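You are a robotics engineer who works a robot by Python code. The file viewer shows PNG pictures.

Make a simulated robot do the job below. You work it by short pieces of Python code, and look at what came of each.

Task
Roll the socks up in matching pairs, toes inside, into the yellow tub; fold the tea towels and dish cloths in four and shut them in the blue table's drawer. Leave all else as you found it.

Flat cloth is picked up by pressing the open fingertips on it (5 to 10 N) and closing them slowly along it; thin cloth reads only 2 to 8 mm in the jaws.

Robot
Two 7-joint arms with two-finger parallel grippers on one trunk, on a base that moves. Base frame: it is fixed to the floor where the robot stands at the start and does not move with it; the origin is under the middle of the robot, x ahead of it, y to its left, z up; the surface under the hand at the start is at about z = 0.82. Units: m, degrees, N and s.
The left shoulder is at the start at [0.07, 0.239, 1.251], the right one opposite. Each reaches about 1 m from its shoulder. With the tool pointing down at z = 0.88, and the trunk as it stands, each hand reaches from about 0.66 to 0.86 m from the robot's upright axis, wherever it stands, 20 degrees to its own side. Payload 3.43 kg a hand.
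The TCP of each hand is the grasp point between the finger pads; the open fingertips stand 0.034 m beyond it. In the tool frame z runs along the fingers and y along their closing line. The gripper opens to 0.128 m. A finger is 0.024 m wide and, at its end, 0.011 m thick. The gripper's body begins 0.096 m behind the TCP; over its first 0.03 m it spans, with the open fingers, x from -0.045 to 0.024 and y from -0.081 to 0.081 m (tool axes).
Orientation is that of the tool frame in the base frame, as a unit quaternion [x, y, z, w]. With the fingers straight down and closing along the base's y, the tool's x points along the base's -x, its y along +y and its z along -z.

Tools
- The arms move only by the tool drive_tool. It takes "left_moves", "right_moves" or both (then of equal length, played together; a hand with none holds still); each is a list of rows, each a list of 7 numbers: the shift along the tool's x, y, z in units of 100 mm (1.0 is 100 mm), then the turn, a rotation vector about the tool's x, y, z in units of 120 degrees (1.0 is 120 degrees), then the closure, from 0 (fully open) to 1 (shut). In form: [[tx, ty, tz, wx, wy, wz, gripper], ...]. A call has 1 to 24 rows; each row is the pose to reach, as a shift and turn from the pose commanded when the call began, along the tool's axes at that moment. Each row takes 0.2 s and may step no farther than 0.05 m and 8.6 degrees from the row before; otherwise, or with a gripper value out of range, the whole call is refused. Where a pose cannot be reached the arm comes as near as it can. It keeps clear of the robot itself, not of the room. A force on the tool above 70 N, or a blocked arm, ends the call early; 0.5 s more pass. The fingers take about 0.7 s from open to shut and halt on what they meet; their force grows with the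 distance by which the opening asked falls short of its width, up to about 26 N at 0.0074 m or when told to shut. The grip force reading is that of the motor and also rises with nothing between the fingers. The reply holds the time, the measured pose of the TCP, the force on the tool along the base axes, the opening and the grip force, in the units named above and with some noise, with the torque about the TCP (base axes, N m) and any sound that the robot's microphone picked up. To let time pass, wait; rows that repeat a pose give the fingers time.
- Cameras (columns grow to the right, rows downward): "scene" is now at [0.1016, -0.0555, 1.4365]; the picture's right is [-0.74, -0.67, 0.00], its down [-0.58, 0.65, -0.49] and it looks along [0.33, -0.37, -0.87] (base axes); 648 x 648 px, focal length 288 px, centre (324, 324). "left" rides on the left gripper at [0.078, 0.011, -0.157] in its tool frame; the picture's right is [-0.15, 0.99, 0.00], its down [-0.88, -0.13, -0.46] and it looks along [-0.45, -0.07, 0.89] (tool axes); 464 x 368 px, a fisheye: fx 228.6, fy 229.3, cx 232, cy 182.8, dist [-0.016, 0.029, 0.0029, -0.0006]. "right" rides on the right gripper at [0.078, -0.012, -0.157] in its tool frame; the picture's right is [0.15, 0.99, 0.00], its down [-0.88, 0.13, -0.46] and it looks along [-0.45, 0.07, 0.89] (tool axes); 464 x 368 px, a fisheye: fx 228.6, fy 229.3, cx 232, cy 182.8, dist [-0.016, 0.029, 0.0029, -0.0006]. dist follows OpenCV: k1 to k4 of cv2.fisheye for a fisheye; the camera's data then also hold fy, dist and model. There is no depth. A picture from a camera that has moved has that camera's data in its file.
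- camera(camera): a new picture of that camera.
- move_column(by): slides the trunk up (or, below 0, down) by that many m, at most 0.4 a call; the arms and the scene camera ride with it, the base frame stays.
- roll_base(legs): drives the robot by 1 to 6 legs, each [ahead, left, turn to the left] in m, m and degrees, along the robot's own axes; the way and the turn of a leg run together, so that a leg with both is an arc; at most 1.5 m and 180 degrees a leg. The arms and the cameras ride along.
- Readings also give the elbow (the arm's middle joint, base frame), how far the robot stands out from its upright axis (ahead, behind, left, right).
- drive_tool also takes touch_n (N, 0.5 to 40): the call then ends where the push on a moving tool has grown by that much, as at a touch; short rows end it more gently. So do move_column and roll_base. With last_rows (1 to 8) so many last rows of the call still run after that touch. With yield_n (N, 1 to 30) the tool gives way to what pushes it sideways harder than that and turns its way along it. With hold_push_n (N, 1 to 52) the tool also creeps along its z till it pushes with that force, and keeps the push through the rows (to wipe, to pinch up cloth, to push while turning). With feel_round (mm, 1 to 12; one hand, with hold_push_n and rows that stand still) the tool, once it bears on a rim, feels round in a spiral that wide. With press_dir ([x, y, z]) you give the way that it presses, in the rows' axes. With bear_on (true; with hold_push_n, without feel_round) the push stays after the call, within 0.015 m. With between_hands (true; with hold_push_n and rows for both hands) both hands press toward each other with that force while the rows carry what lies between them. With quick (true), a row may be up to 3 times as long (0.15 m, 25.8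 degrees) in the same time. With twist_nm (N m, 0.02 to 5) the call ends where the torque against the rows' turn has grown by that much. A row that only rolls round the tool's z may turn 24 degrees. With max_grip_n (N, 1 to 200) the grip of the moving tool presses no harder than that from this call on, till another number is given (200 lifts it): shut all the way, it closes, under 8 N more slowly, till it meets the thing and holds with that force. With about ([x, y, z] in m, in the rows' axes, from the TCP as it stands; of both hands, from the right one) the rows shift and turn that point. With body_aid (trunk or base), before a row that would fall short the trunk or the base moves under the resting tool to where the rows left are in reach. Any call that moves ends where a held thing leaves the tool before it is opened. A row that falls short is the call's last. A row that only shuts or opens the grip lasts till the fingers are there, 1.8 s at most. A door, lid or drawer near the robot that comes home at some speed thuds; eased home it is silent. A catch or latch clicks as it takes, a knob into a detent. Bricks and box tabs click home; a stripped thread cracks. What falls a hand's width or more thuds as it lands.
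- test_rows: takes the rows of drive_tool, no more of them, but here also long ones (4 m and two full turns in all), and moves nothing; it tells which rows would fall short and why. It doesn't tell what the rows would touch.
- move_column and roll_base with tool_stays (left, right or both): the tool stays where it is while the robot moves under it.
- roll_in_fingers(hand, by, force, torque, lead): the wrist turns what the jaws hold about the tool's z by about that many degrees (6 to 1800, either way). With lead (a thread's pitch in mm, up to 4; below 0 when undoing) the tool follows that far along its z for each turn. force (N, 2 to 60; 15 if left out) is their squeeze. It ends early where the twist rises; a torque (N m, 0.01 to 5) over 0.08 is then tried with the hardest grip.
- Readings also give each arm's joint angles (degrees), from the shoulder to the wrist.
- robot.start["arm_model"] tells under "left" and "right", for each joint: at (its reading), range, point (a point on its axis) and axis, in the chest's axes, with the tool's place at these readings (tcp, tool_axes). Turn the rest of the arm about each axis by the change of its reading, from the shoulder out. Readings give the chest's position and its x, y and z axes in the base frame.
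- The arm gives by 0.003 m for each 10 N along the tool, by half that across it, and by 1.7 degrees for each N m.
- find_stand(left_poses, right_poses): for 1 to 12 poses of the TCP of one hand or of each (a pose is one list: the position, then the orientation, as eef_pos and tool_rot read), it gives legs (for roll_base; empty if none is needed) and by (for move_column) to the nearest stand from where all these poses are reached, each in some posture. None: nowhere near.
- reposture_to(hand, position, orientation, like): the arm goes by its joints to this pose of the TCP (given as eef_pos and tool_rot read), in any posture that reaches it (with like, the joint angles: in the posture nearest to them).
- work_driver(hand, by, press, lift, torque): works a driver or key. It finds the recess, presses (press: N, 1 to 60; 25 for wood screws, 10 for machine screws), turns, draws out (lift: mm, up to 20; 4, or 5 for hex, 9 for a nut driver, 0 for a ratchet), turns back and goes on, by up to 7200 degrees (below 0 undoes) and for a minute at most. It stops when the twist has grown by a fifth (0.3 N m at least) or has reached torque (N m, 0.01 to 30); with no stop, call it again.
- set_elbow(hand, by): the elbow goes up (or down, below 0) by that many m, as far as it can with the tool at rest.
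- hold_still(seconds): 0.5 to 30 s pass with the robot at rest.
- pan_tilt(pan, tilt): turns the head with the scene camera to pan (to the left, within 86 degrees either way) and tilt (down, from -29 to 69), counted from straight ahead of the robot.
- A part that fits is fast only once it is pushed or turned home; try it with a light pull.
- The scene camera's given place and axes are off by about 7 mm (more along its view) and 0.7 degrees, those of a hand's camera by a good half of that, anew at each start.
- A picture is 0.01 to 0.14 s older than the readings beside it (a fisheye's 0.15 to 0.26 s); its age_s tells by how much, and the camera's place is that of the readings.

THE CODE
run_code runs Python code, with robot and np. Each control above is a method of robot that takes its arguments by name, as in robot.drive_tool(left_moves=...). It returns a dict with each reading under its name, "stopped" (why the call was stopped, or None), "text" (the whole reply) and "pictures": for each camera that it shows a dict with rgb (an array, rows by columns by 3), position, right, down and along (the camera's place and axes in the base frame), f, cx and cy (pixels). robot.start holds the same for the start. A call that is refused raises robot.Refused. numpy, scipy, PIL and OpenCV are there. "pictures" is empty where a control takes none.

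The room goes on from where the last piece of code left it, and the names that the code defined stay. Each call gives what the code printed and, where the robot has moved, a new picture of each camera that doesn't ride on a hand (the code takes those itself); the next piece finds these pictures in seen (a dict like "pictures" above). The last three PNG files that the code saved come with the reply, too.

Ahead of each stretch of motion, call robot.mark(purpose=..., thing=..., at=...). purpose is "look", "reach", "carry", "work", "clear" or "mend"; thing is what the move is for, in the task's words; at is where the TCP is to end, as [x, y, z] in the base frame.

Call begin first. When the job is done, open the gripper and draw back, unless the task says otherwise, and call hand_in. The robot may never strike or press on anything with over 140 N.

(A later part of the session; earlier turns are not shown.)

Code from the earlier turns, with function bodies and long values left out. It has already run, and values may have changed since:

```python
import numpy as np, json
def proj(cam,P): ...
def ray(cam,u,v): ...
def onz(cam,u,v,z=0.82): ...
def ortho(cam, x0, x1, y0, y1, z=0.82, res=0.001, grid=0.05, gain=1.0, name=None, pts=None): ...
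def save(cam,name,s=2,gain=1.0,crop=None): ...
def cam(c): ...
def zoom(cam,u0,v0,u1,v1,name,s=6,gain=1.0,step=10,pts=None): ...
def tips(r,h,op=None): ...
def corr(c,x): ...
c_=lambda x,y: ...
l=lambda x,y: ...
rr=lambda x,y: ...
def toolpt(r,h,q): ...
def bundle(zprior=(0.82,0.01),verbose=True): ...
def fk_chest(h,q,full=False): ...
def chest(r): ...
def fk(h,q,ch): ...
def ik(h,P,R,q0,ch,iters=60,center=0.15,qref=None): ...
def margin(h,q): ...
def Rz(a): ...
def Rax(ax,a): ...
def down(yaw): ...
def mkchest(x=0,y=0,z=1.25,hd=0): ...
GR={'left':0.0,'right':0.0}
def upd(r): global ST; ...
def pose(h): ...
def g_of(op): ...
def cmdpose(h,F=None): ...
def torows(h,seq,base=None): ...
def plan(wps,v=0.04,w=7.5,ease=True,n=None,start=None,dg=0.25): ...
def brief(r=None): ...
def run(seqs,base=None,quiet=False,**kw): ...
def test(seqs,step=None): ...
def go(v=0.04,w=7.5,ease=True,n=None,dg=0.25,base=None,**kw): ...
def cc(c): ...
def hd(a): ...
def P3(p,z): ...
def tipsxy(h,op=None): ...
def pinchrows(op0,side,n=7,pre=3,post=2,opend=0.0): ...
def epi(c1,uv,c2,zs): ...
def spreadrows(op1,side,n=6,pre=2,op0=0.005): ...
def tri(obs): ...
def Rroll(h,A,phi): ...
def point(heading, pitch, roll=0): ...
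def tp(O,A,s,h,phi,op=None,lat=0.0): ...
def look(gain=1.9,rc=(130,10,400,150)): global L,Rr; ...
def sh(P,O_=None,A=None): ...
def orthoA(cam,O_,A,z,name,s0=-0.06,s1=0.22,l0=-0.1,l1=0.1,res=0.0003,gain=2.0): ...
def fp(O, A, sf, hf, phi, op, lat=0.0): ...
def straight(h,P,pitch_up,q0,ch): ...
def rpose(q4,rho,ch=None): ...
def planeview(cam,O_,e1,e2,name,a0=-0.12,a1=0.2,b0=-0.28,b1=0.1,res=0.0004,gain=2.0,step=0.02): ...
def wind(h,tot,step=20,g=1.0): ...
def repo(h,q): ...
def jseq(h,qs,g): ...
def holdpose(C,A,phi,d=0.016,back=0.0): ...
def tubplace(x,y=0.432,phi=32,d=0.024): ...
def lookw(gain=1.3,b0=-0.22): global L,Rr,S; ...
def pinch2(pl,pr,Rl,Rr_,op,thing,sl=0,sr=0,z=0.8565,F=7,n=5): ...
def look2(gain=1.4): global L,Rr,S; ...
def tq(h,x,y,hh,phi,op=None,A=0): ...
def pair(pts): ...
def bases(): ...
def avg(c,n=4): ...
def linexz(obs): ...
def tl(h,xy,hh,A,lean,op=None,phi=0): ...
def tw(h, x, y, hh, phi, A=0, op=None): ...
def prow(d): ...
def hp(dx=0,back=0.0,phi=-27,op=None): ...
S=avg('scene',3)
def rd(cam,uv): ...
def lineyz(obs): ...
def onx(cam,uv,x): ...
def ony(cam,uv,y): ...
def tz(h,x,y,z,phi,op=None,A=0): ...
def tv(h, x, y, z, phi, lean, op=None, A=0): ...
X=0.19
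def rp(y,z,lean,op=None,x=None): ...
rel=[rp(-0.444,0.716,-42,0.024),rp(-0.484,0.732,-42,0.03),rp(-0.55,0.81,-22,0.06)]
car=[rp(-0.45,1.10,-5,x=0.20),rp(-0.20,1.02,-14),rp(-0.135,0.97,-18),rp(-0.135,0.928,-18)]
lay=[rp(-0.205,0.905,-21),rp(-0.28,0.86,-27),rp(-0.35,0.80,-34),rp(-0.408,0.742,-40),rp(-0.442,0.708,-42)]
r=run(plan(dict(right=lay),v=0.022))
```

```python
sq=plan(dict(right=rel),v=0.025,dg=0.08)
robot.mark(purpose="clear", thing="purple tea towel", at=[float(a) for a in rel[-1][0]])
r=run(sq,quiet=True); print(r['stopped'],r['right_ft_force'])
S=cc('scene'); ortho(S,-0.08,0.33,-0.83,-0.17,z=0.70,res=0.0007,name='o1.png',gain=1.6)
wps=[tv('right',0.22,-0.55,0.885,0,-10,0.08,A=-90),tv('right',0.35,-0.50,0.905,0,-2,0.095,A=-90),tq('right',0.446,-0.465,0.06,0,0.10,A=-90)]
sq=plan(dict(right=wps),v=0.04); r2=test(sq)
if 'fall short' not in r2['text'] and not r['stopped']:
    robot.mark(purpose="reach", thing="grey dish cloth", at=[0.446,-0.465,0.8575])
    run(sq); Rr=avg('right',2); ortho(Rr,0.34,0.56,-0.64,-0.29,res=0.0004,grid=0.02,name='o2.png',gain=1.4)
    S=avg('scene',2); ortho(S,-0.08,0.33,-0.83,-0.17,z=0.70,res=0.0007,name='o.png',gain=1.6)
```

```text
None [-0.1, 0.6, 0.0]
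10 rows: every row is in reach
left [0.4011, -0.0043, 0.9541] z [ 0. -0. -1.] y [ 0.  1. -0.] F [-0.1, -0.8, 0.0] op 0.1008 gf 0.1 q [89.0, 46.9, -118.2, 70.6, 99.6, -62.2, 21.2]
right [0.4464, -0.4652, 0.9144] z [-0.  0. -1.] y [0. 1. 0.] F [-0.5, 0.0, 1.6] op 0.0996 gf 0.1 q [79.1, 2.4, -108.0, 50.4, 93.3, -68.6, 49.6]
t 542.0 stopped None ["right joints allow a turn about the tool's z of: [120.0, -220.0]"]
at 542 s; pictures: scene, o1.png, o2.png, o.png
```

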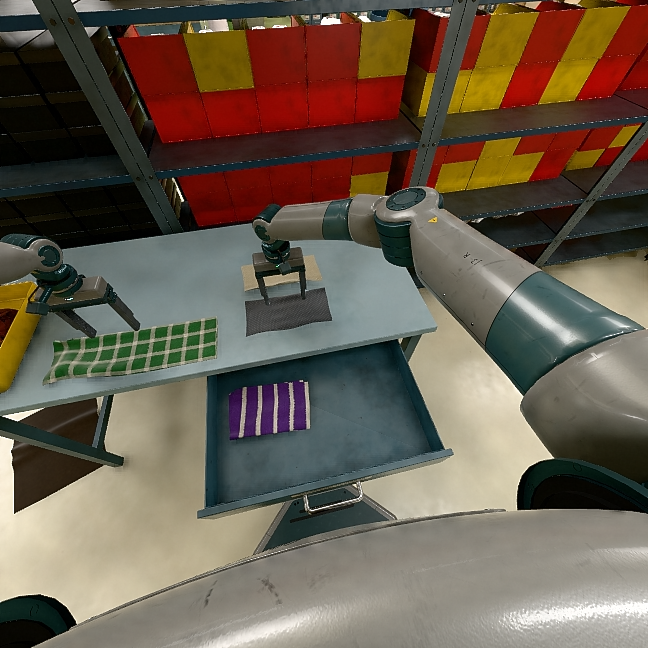

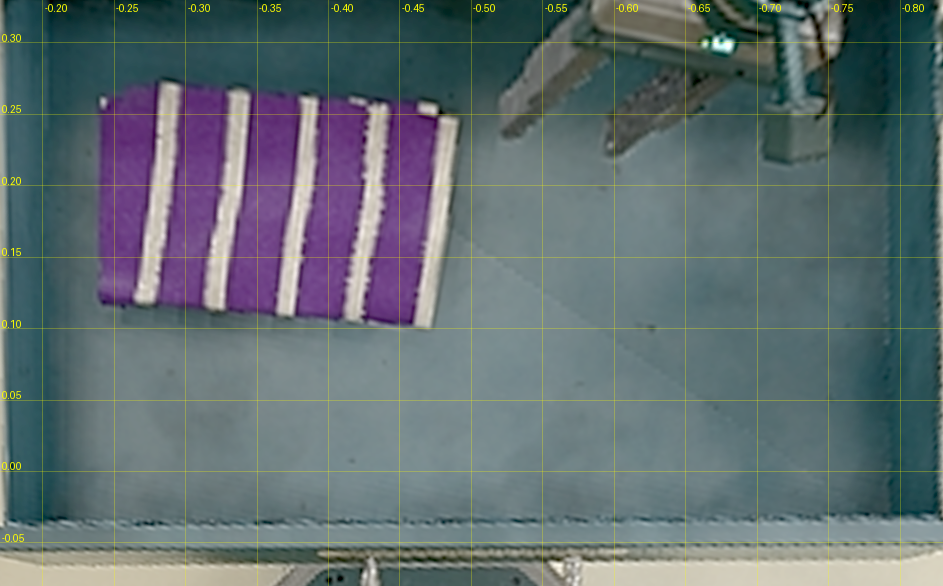

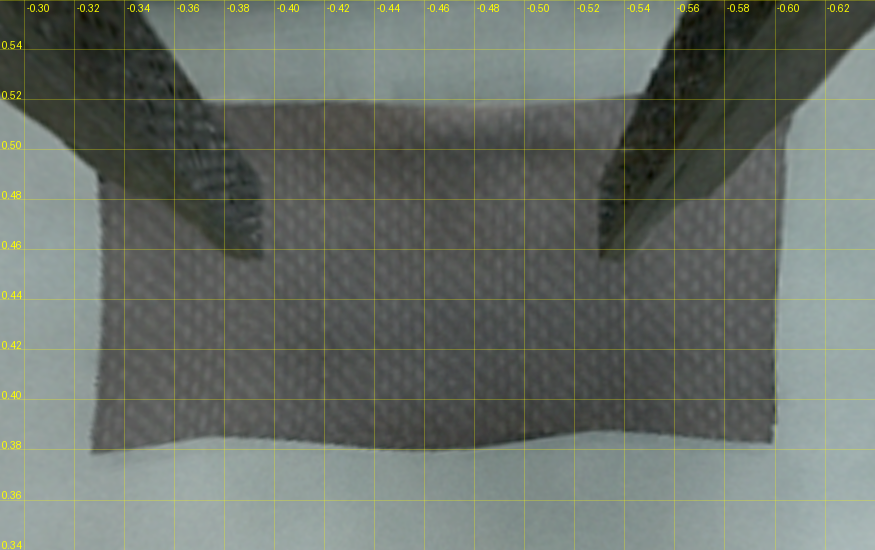

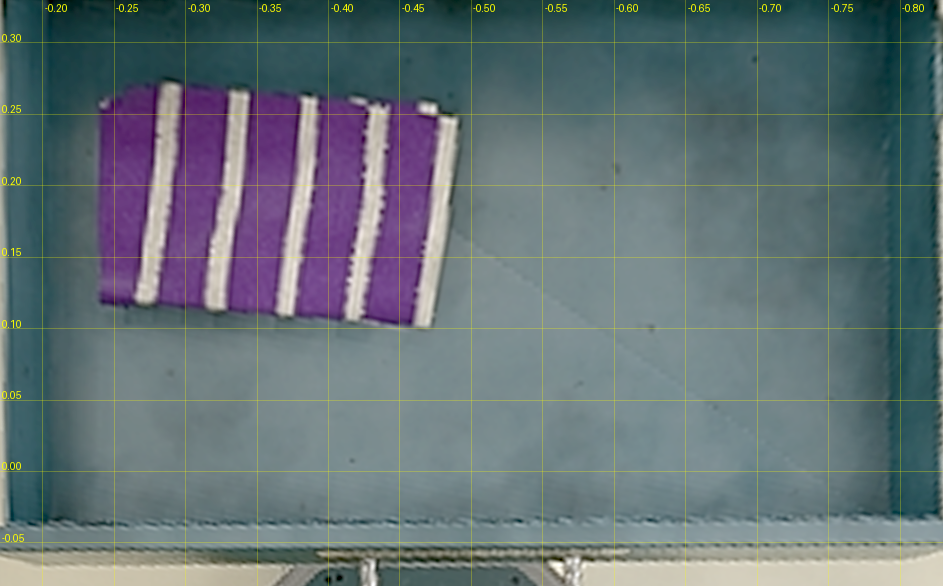

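```python
pg=np.array([0.398,-0.005]); pr_=np.array([0.448,-0.466])
RL0=Rroll('left',90,0); RR0=Rroll('right',-90,0)
sq=plan(dict(left=[(P3(pg,0.875),RL0,0.10),(P3(pg,0.8575),RL0,0.10)],right=[(P3(pr_,0.872),RR0,0.09),(P3(pr_,0.8575),RR0,0.09)]),v=0.025)
r=test(plan(dict(left=[(P3(pg,0.85),RL0,0.10)],right=[(P3(pr_,0.85),RR0,0.09)]),v=0.025))
if 'fall short' not in r['text']:
    robot.mark(purpose="reach", thing="green tea towel and grey dish cloth", at=list(P3(pg,0.8575)))
    run(sq,quiet=True)
    robot.mark(purpose="work", thing="green tea towel and grey dish cloth", at=list(P3(pg,0.8556)))
    r=upd(robot.drive_tool(hold_push_n=10,left_moves=pinchrows(0.10,0,n=11,pre=3),right_moves=pinchrows(0.09,0,n=11,pre=3))); GR['left']=GR['right']=1.; brief()
    look2(1.3); zoom(S,30,250,350,410,'z.png',s=4,gain=1.4,step=0)
```

```text
6 rows: every row is in reach
left [0.3988, -0.0056, 0.8564] z [ 0.01 -0.   -1.  ] y [-0.  1. -0.] F [0.6, 0.2, 10.1] op 0.0096 gf 24.6 q [77.9, 42.1, -116.3, 60.3, 99.9, -55.2, 17.2]
right [0.4486, -0.4665, 0.8557] z [ 0.  0. -1.] y [0. 1. 0.] F [-1.0, 0.5, 10.3] op 0.0075 gf 5.4 q [72.6, -1.6, -106.8, 39.1, 91.1, -66.0, 43.3]
t 555.1 stopped None ['left_mean force: [-0.09, -0.12, 9.78]', 'right_mean force: [-0.56, 0.23, 9.69]', "left joints allow a turn about the tool's z of: [180.0, -160.0]", "right joints allow a turn about the tool's z of: [130.0, -210.0]"]
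at 555 s; pictures: scene, l.png, r.png, z.png
```

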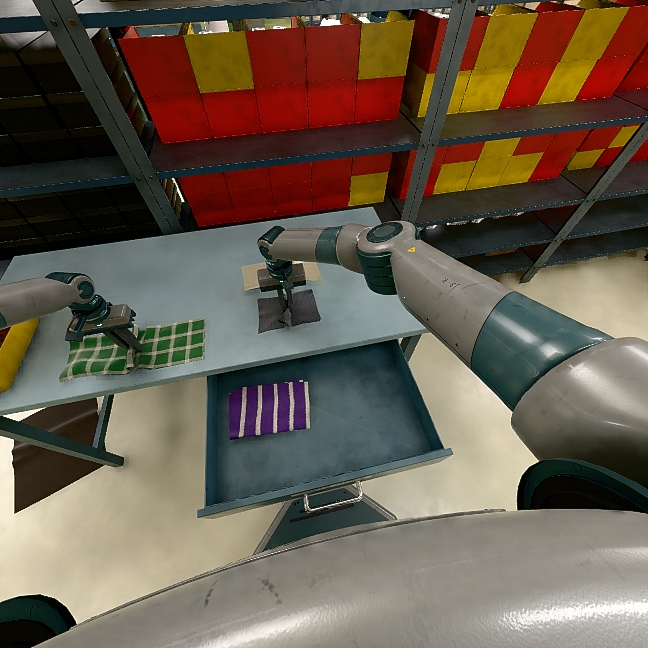

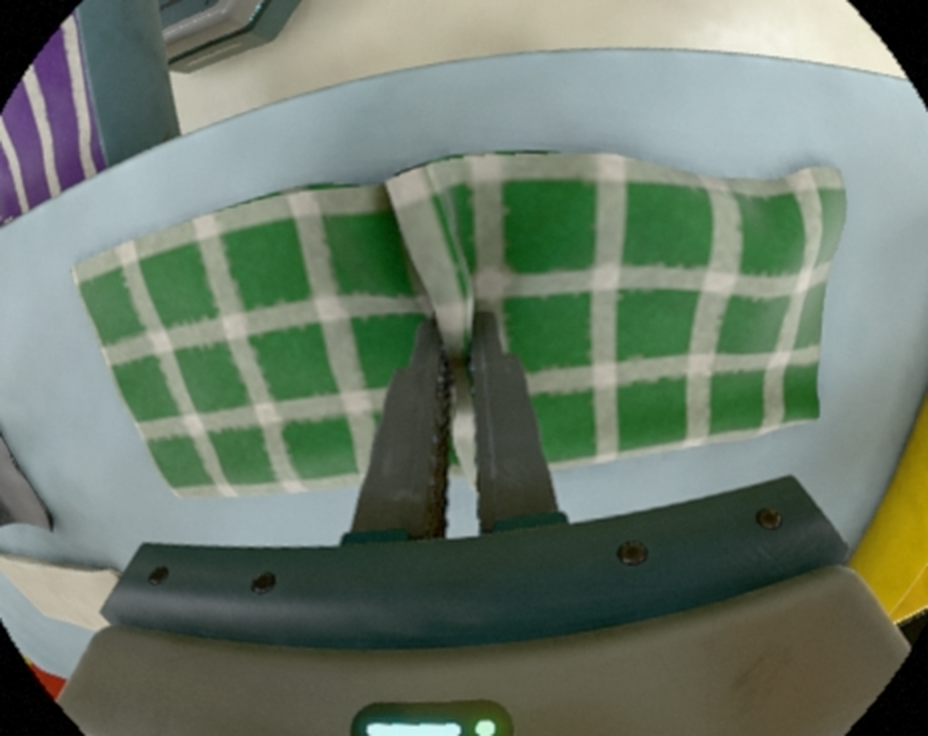

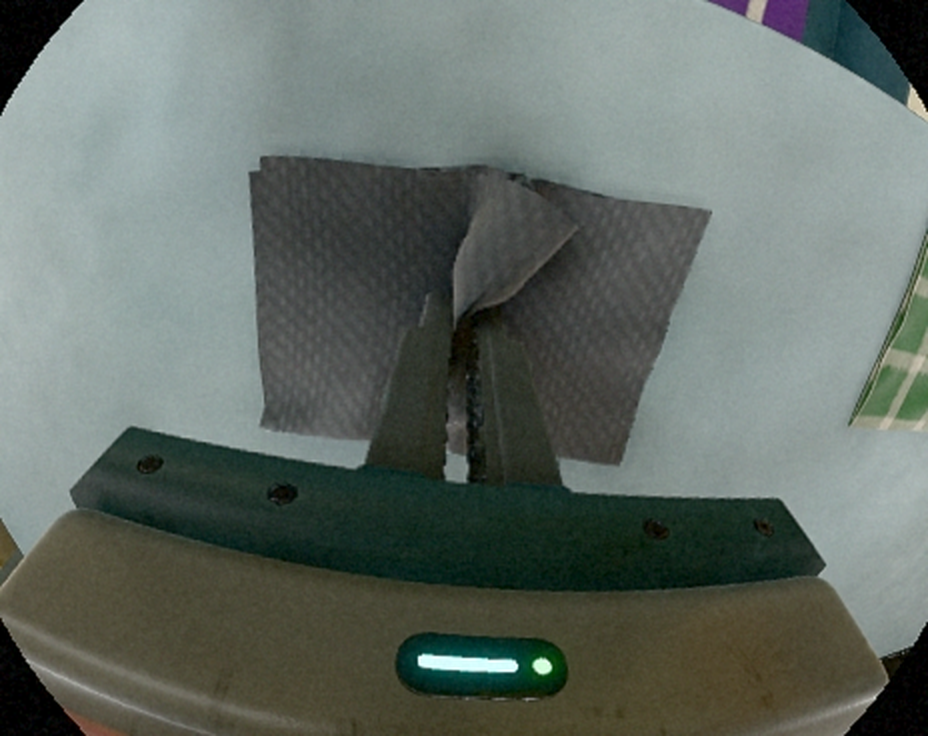

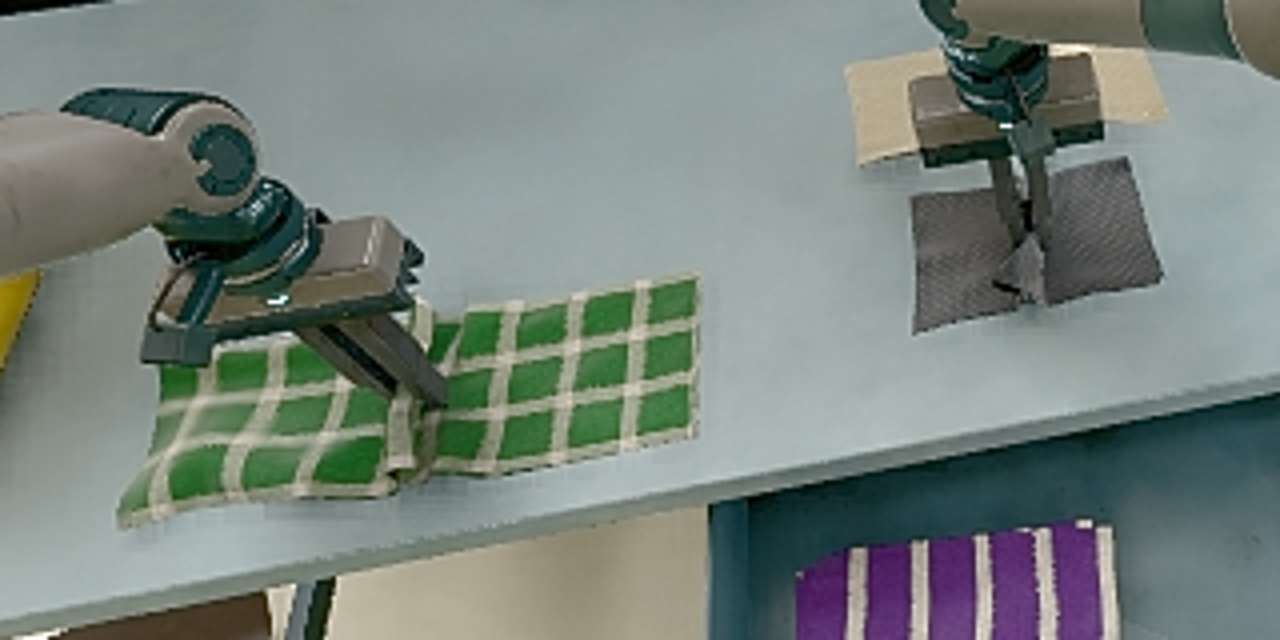

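```python
robot.mark(purpose="work", thing="green tea towel and grey dish cloth", at=[0.398,-0.005,1.09])
sq=plan(dict(left=[tq('left',pg[0],pg[1],0.006,0,A=90),tq('left',pg[0],pg[1],0.05,0,A=90)],right=[tq('right',pr_[0],pr_[1],0.006,0,A=-90),tq('right',pr_[0],pr_[1],0.045,0,A=-90)]),v=0.013)
run(sq,base={h:cmdpose(h,[0,0,9]) for h in ('left','right')})
look2(1.3); zoom(S,30,250,350,410,'z.png',s=4,gain=1.4,step=0)
```

```text
left [0.3971, -0.006, 0.9017] z [-0.01  0.   -1.  ] y [-0.  1.  0.] F [0.6, -0.7, -0.5] op 0.0039 gf 25.8 q [82.6, 45.1, -115.9, 66.6, 98.0, -59.6, 20.4]
right [0.4469, -0.4664, 0.8974] z [ 0. -0. -1.] y [ 0.  1. -0.] F [-0.3, -0.1, 0.1] op 0.0042 gf 26.1 q [76.5, 1.9, -105.6, 48.1, 90.2, -69.0, 48.4]
t 556.5 stopped None ["left joints allow a turn about the tool's z of: [190.0, -160.0]", "right joints allow a turn about the tool's z of: [120.0, -210.0]"]
at 557 s; pictures: scene, l.png, r.png, z.png
```

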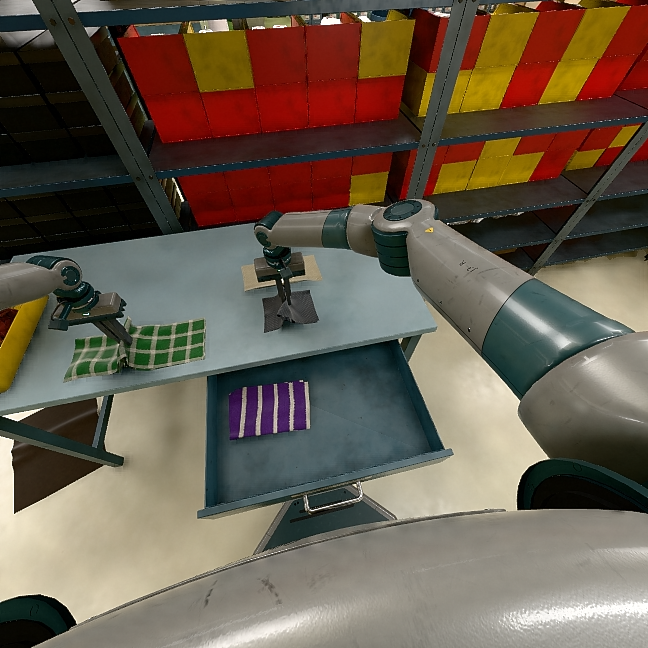

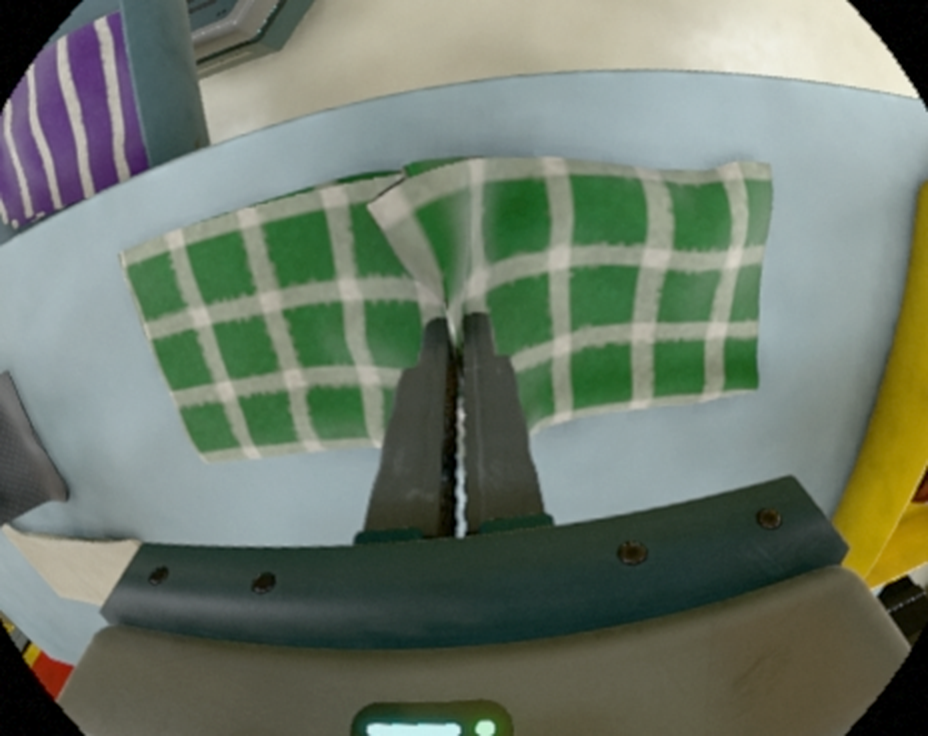

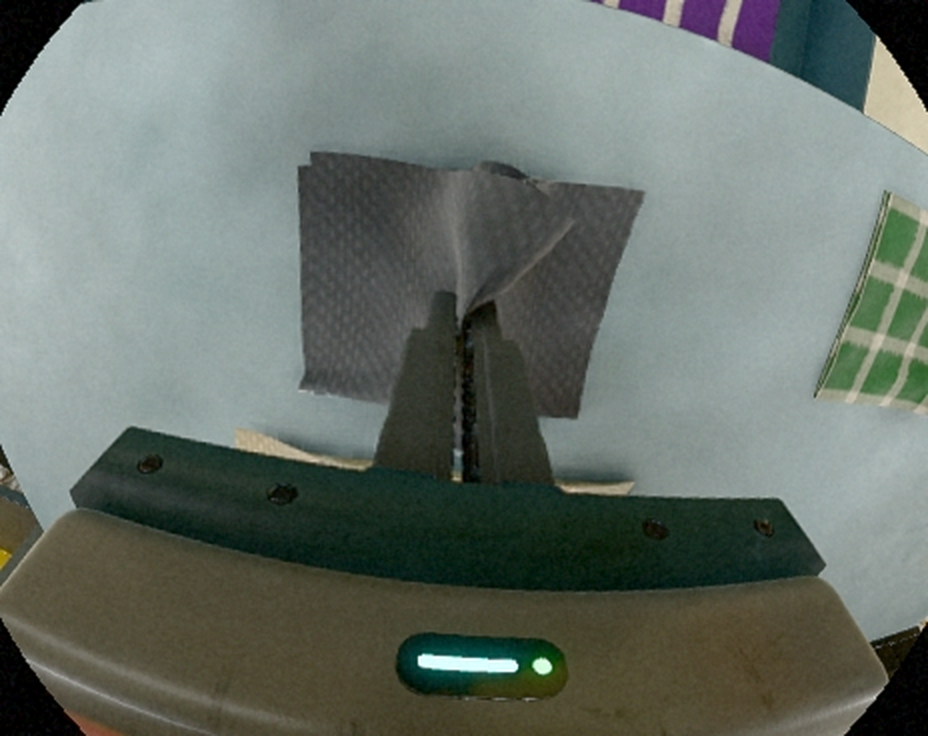

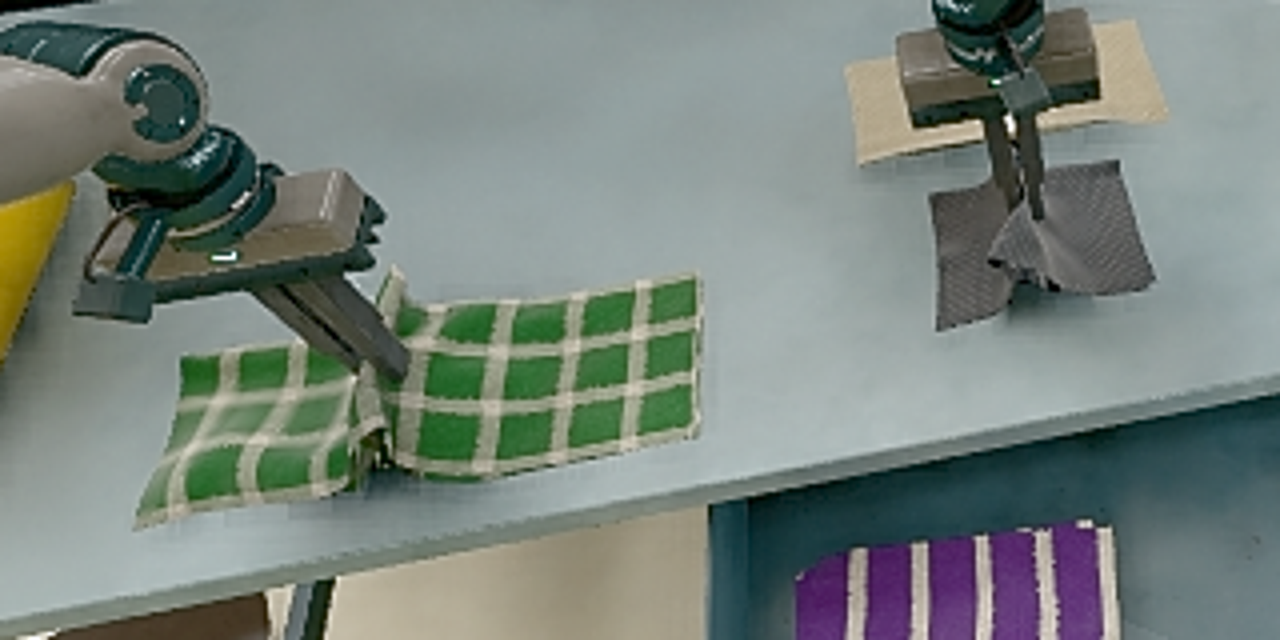

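```python
sq=plan(dict(left=[tq('left',pg[0],pg[1],0.15,0,A=90),tq('left',pg[0],pg[1]+0.01,0.245,0,A=90)],right=[tq('right',pr_[0],pr_[1],0.10,0,A=-90),tq('right',pr_[0]-0.02,pr_[1],0.135,0,A=-90)]),v=0.028)
run(sq); L=avg('left',2); Rr=avg('right',2); S=avg('scene',3)
zoom(S,40,200,350,380,'z.png',s=4,gain=1.4,step=0); zoom(L,150,20,330,220,'z1.png',s=4.5,gain=1.3,step=0); zoom(Rr,150,20,330,220,'z2.png',s=4.5,gain=1.6,step=0)
```

```text
left [0.3981, 0.0049, 1.0991] z [-0.  0. -1.] y [0.01 1.   0.  ] F [0.1, -0.8, -0.7] op 0.0039 gf 25.7 q [101.8, 51.5, -115.1, 76.8, 100.8, -76.5, 21.8]
right [0.4287, -0.4665, 0.9889] z [ 0. -0. -1.] y [ 0.  1. -0.] F [-0.3, -0.1, 1.2] op 0.0042 gf 25.8 q [85.2, 7.3, -105.2, 63.8, 92.5, -73.6, 57.0]
t 558.8 stopped None ["left joints allow a turn about the tool's z of: [190.0, -150.0]", "right joints allow a turn about the tool's z of: [120.0, -220.0]"]
at 563 s; pictures: scene, z.png, z1.png, z2.png
```

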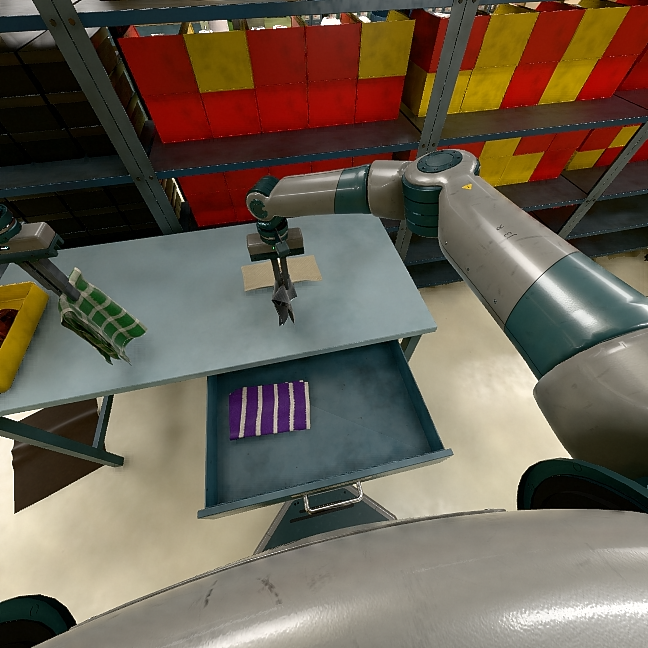

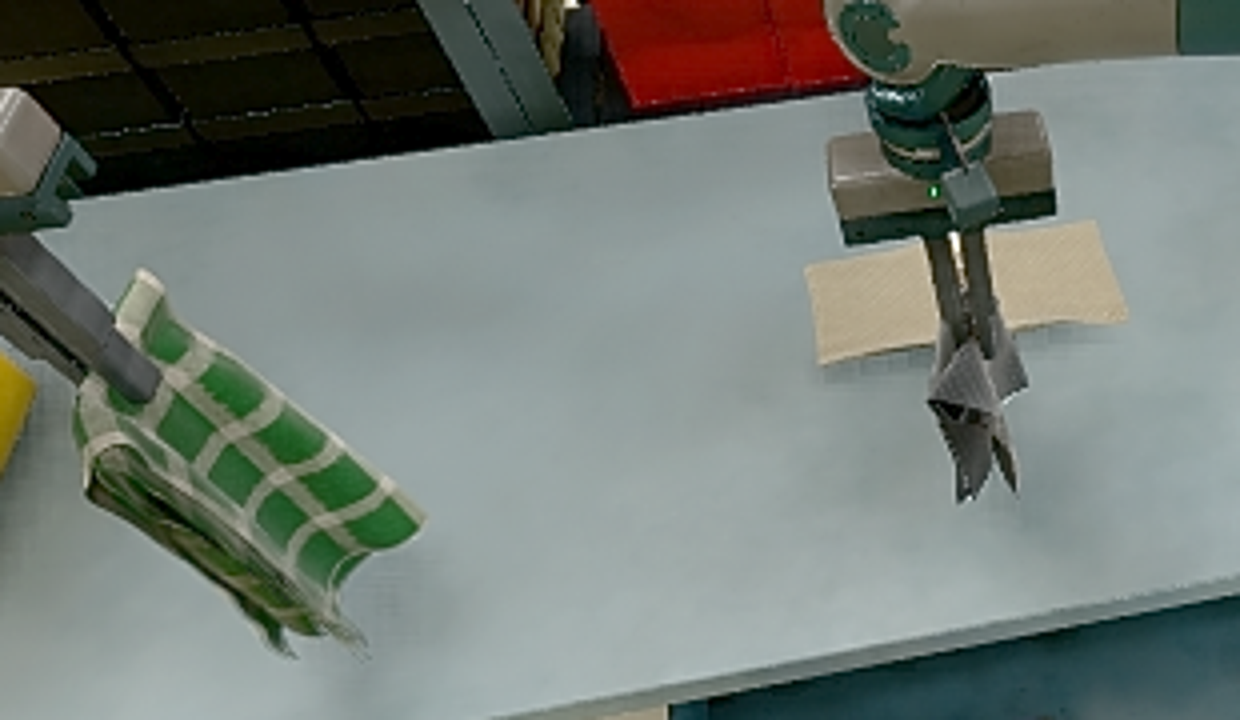

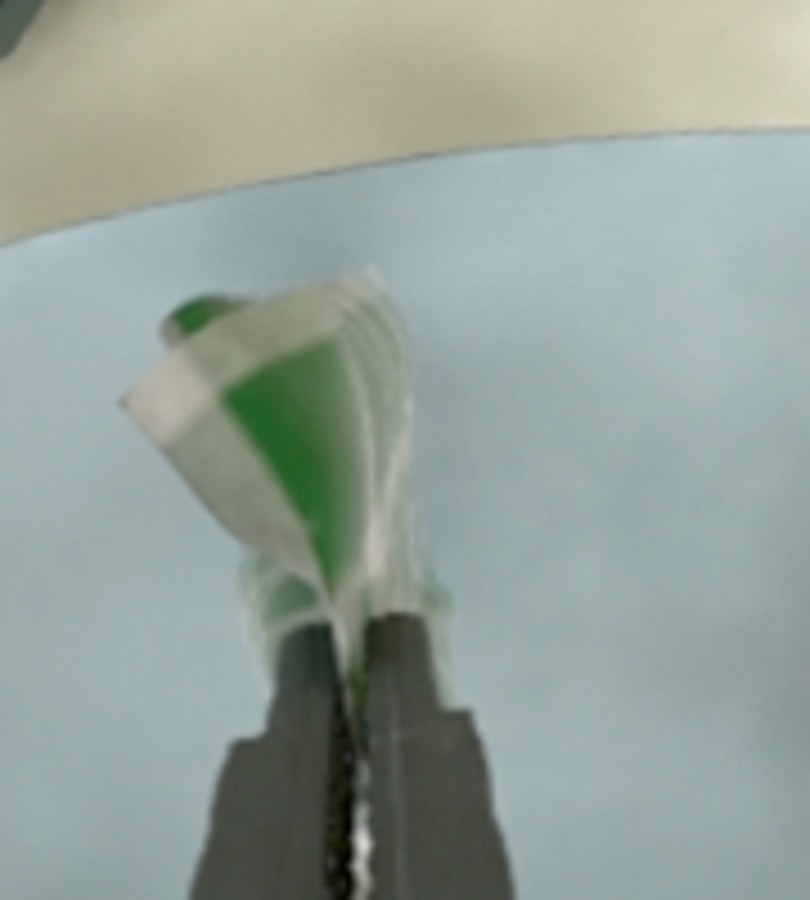

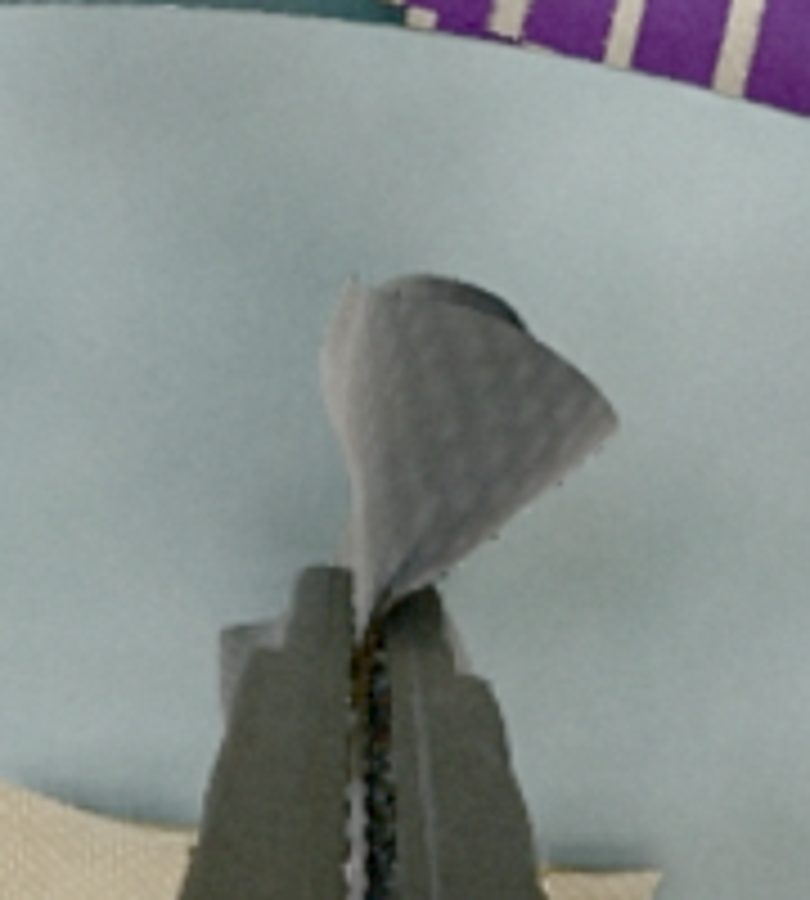

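```python
X=0.04
carA=[rp(-0.42,0.96,-3,x=0.27),rp(-0.28,0.93,-14,x=0.10),rp(-0.165,0.89,-24),rp(-0.15,0.85,-26)]
layA=[rp(-0.205,0.835,-28),rp(-0.255,0.80,-32),rp(-0.305,0.748,-37),rp(-0.36,0.708,-41)]
relA=[rp(-0.362,0.716,-41,0.024),rp(-0.402,0.732,-41,0.03),rp(-0.47,0.81,-25,0.05)]
r=test(plan(dict(right=carA+layA+relA),v=0.045))
carB=[rp(-0.42,0.96,-3,x=0.27),rp(-0.31,0.92,-12,x=0.09),rp(-0.26,0.85,-18),rp(-0.262,0.80,-20)]
layB=[rp(-0.31,0.783,-25),rp(-0.36,0.765,-31),rp(-0.41,0.735,-37),rp(-0.45,0.708,-41)]
relB=[rp(-0.452,0.716,-41,0.024),rp(-0.492,0.732,-41,0.03),rp(-0.56,0.81,-25,0.05)]
r=test(plan(dict(right=carB+layB+relB),v=0.045))
```

```text
25 rows: every row is in reach
23 rows: every row is in reach
at 563 s; pictures: scene
```

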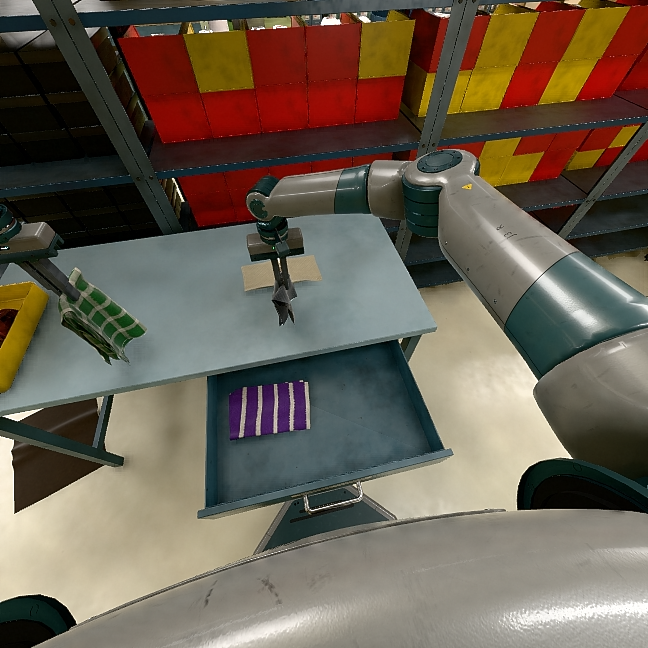

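```python
robot.mark(purpose="carry", thing="grey dish cloth", at=[float(a) for a in layA[-1][0]])
r=run(plan(dict(right=carA),v=0.04),quiet=True)
if not r['stopped']: r=run(plan(dict(right=layA),v=0.02))
Rr=avg('right',2); S=avg('scene',2); save(Rr,'r.png',gain=1.6); zoom(S,190,360,370,520,'z.png',s=5,gain=1.7,step=0)
```

```text
left [0.3983, 0.005, 1.0998] z [-0.  0. -1.] y [0.01 1.   0.  ] F [0.8, -1.1, -0.2] op 0.0039 gf 25.8 q [101.7, 51.3, -115.1, 76.3, 100.9, -76.5, 21.5]
right [0.0401, -0.3825, 0.7339] z [ 0.    0.65 -0.76] y [-0.    0.76  0.65] F [0.3, 1.3, -0.3] op 0.0042 gf 25.9 q [47.9, 21.3, -117.7, 101.6, 15.8, -26.5, 119.2]
t 571.1 stopped None ["right joints allow a turn about the tool's z of: [160.0, -350.0]"]
at 571 s; pictures: scene, r.png, z.png
```

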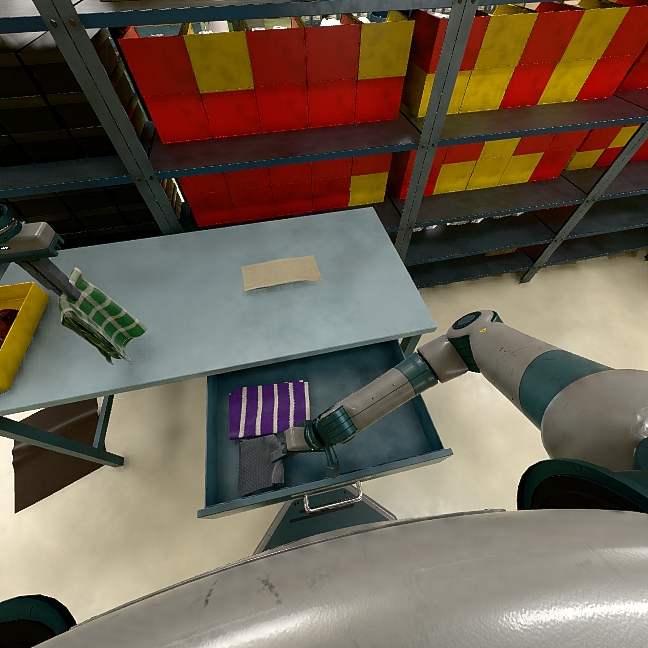

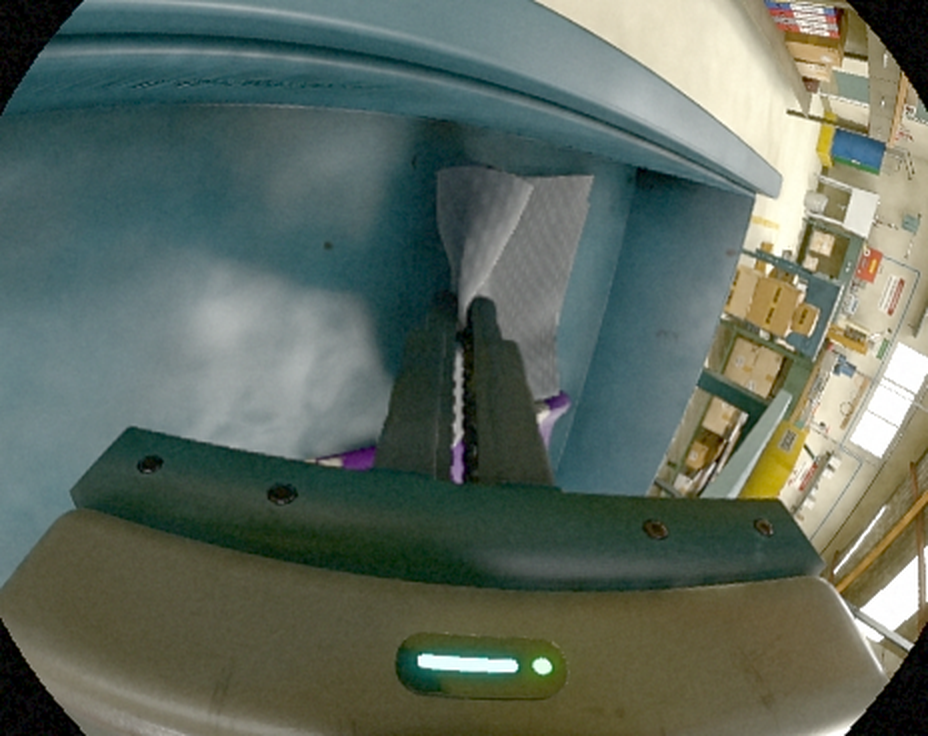

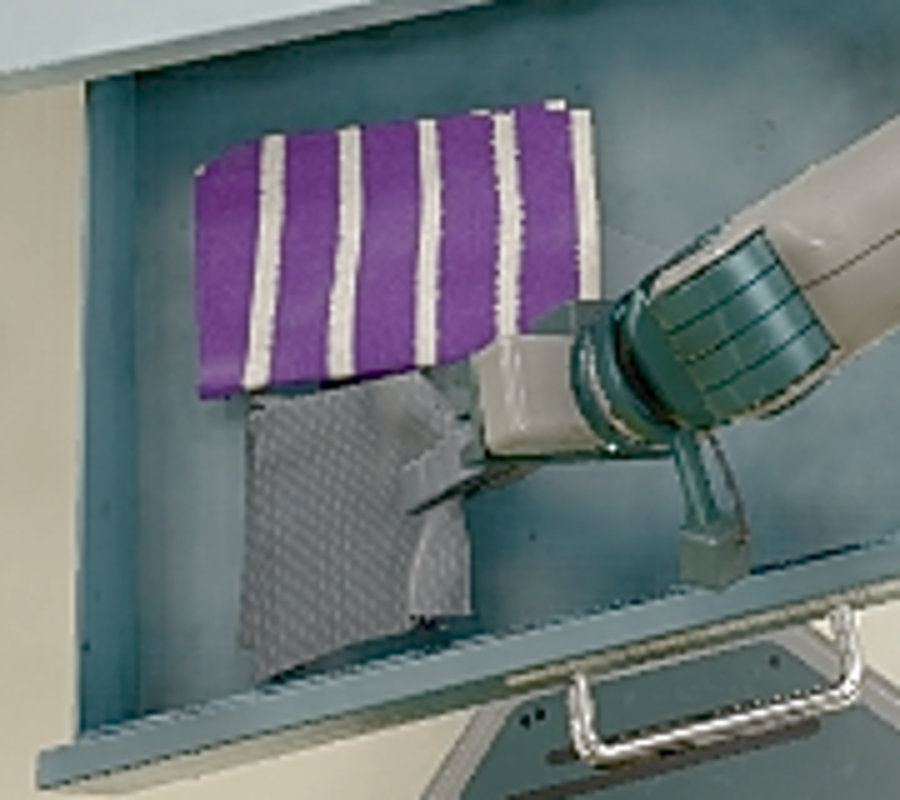

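```python
relA=[rp(-0.362,0.716,-41,0.024),rp(-0.402,0.732,-41,0.03),rp(-0.44,0.775,-32,0.03)]
robot.mark(purpose="clear", thing="grey dish cloth", at=[float(a) for a in relA[-1][0]])
r=run(plan(dict(right=relA),v=0.022,dg=0.08))
Rr=avg('right',2); S=avg('scene',2); save(Rr,'r.png',gain=1.6); zoom(S,190,360,370,520,'z.png',s=5,gain=1.7,step=10)
```

```text
left [0.3983, 0.0048, 1.0999] z [-0.  0. -1.] y [0.01 1.   0.  ] F [0.1, -0.9, 0.1] op 0.0039 gf 26.6 q [101.7, 51.3, -115.1, 76.3, 100.9, -76.5, 21.5]
right [0.04, -0.4583, 0.8037] z [ 0.    0.53 -0.85] y [0.   0.85 0.53] F [0.4, 0.9, -0.2] op 0.03 gf 0.0 q [58.8, 28.5, -122.3, 119.2, 22.8, -39.9, 119.7]
t 573.3 stopped None ["right joints allow a turn about the tool's z of: [150.0, -330.0]"]
at 573 s; pictures: scene, r.png, z.png
```

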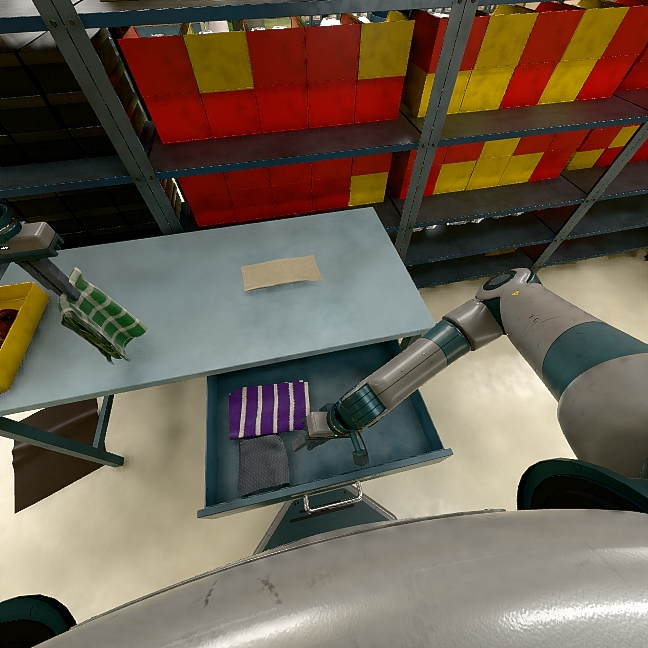

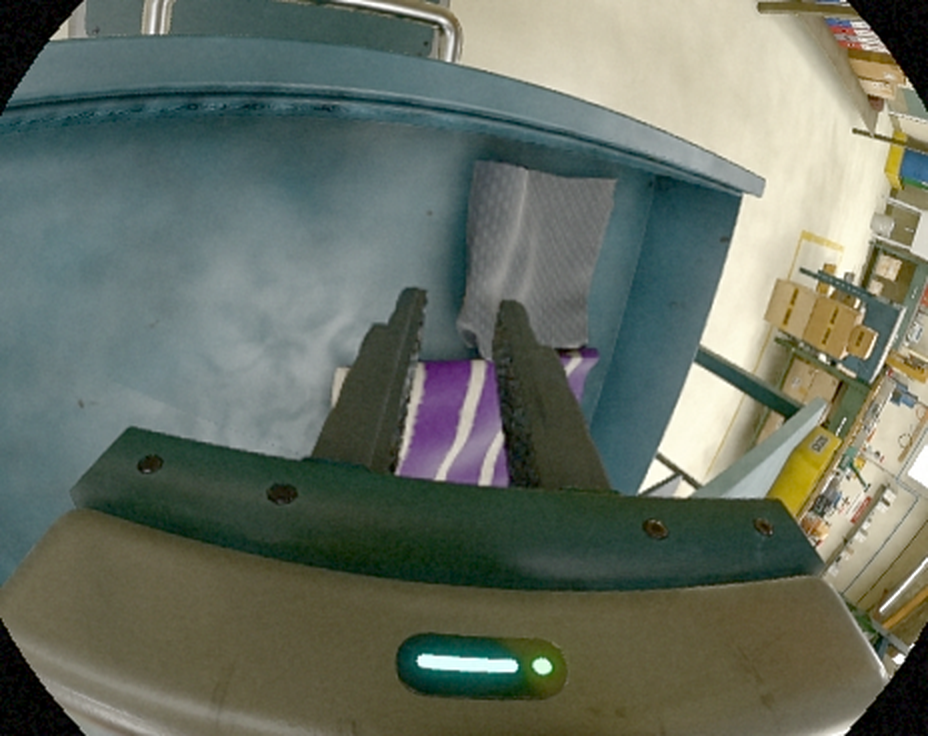

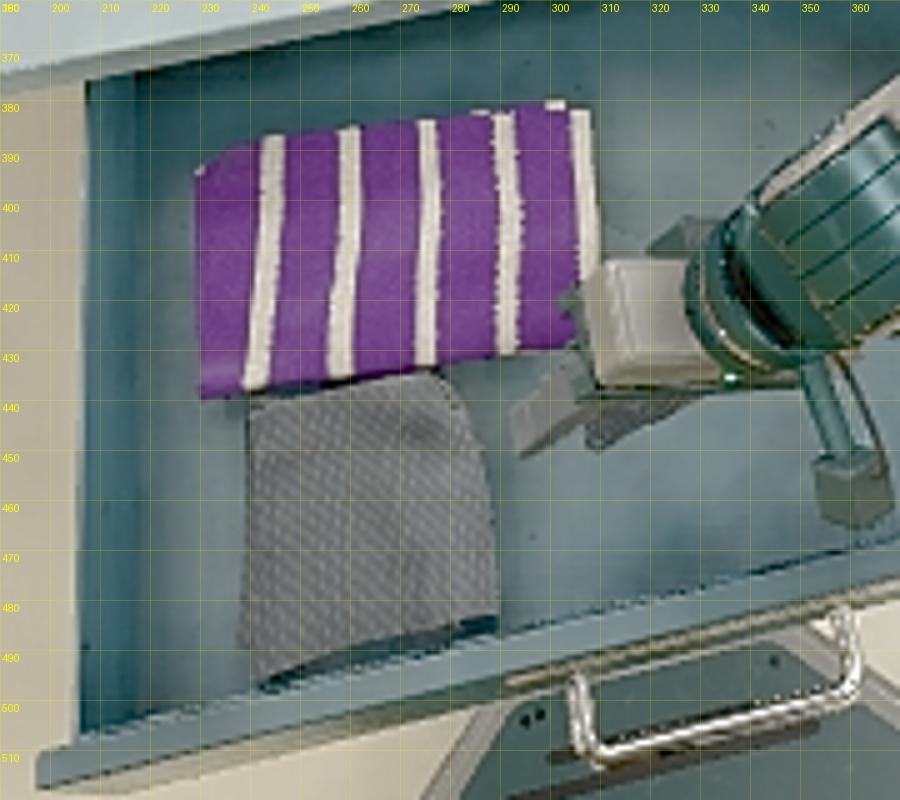

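```python
XL=0.195
def lp(y,z,lean,op=None,x=None): return tv('left',XL if x is None else x,y,z,0,lean,op,A=90)
carL=[lp(-0.22,1.07,0,x=0.26),lp(-0.55,1.055,6,x=0.20),lp(-0.795,1.03,15),lp(-0.86,0.98,19),lp(-0.86,0.935,19)]
prk=[rp(-0.60,0.88,-18,0.04,x=0.07),rp(-0.88,0.95,-8,0.05,x=0.12),rp(-1.08,0.97,-4,0.05,x=0.15),rp(-1.11,0.97,-4,0.05,x=0.155),rp(-1.12,0.97,-4,0.05,x=0.155)]
layL=[lp(-0.79,0.908,22),lp(-0.715,0.862,27),lp(-0.642,0.80,34),lp(-0.582,0.742,40),lp(-0.546,0.708,42)]
relL=[lp(-0.544,0.716,42,0.024),lp(-0.504,0.735,42,0.03),lp(-0.455,0.80,30,0.05)]
sq=plan(dict(left=carL,right=prk),v=0.044)
r=test(plan(dict(left=carL+layL+relL,right=prk+[prk[-1]]*8),v=0.045))
if 'fall short' not in r['text']:
    robot.mark(purpose="carry", thing="green tea towel", at=[float(a) for a in layL[-1][0]])
    r=run(sq); look2(1.3); zoom(S,190,300,500,520,'z.png',s=4,gain=1.6,step=0)
```

```text
38 rows: left hand would fall short: row 14, 15 (row 14: joint 2 at its end (1 is at the shoulder); short by 0.013 m and 1.0 degrees; another posture of the arm reaches the last pose; with body_aid the robot looks for a place from which the rows are in reach)
at 573 s; pictures: scene
```

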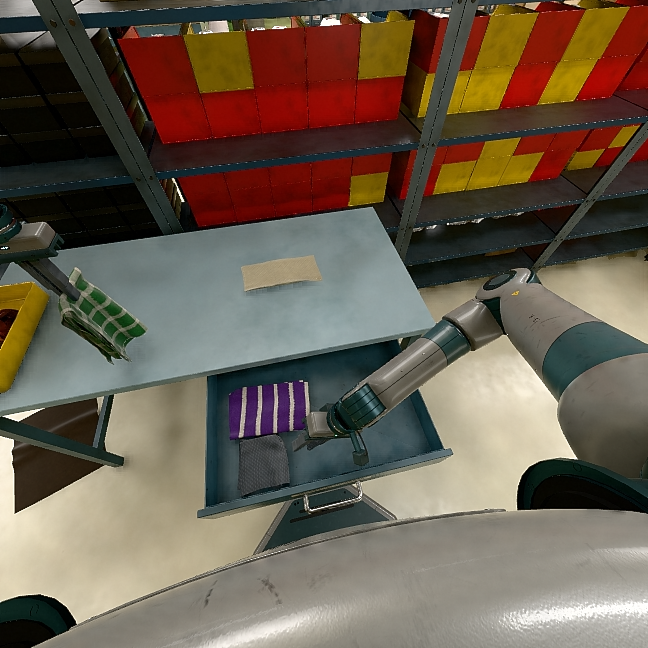

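```python
carL=[lp(-0.22,1.07,0,x=0.26),lp(-0.55,1.055,12,x=0.20),lp(-0.79,1.03,24),lp(-0.85,0.98,28),lp(-0.85,0.935,28)]
layL=[lp(-0.79,0.908,29),lp(-0.715,0.862,31),lp(-0.642,0.80,36),lp(-0.582,0.742,40),lp(-0.546,0.708,42)]
sq=plan(dict(left=carL,right=prk),v=0.044)
r=test(plan(dict(left=carL+layL+relL,right=prk+[prk[-1]]*8),v=0.045)); r2=test(sq)
if 'fall short' not in r['text']+r2['text']:
    robot.mark(purpose="carry", thing="green tea towel", at=[float(a) for a in layL[-1][0]])
    r=run(sq); look2(1.3); zoom(S,190,300,500,520,'z.png',s=4,gain=1.6,step=0)
```

```text
35 rows: every row is in reach
24 rows: every row is in reach
left [0.1989, -0.8349, 0.9644] z [ 0.   -0.47 -0.88] y [-0.    0.88 -0.47] F [0.9, -1.0, 2.1] op 0.0039 gf 26.5 q [77.7, -20.2, -107.3, 69.0, 82.2, -45.7, 92.3]
right [0.159, -1.1216, 1.001] z [-0.    0.07 -1.  ] y [-0.01  1.    0.07] F [-0.5, -0.3, 1.1] op 0.0486 gf 0.0 q [97.6, 88.3, -117.7, 92.6, 93.5, -69.5, 2.6]
t 579.5 stopped None ["left joints allow a turn about the tool's z of: [260.0, -80.0]", "right joints allow a turn about the tool's z of: [170.0, -170.0]"]
at 582 s; pictures: scene, l.png, r.png, z.png
```

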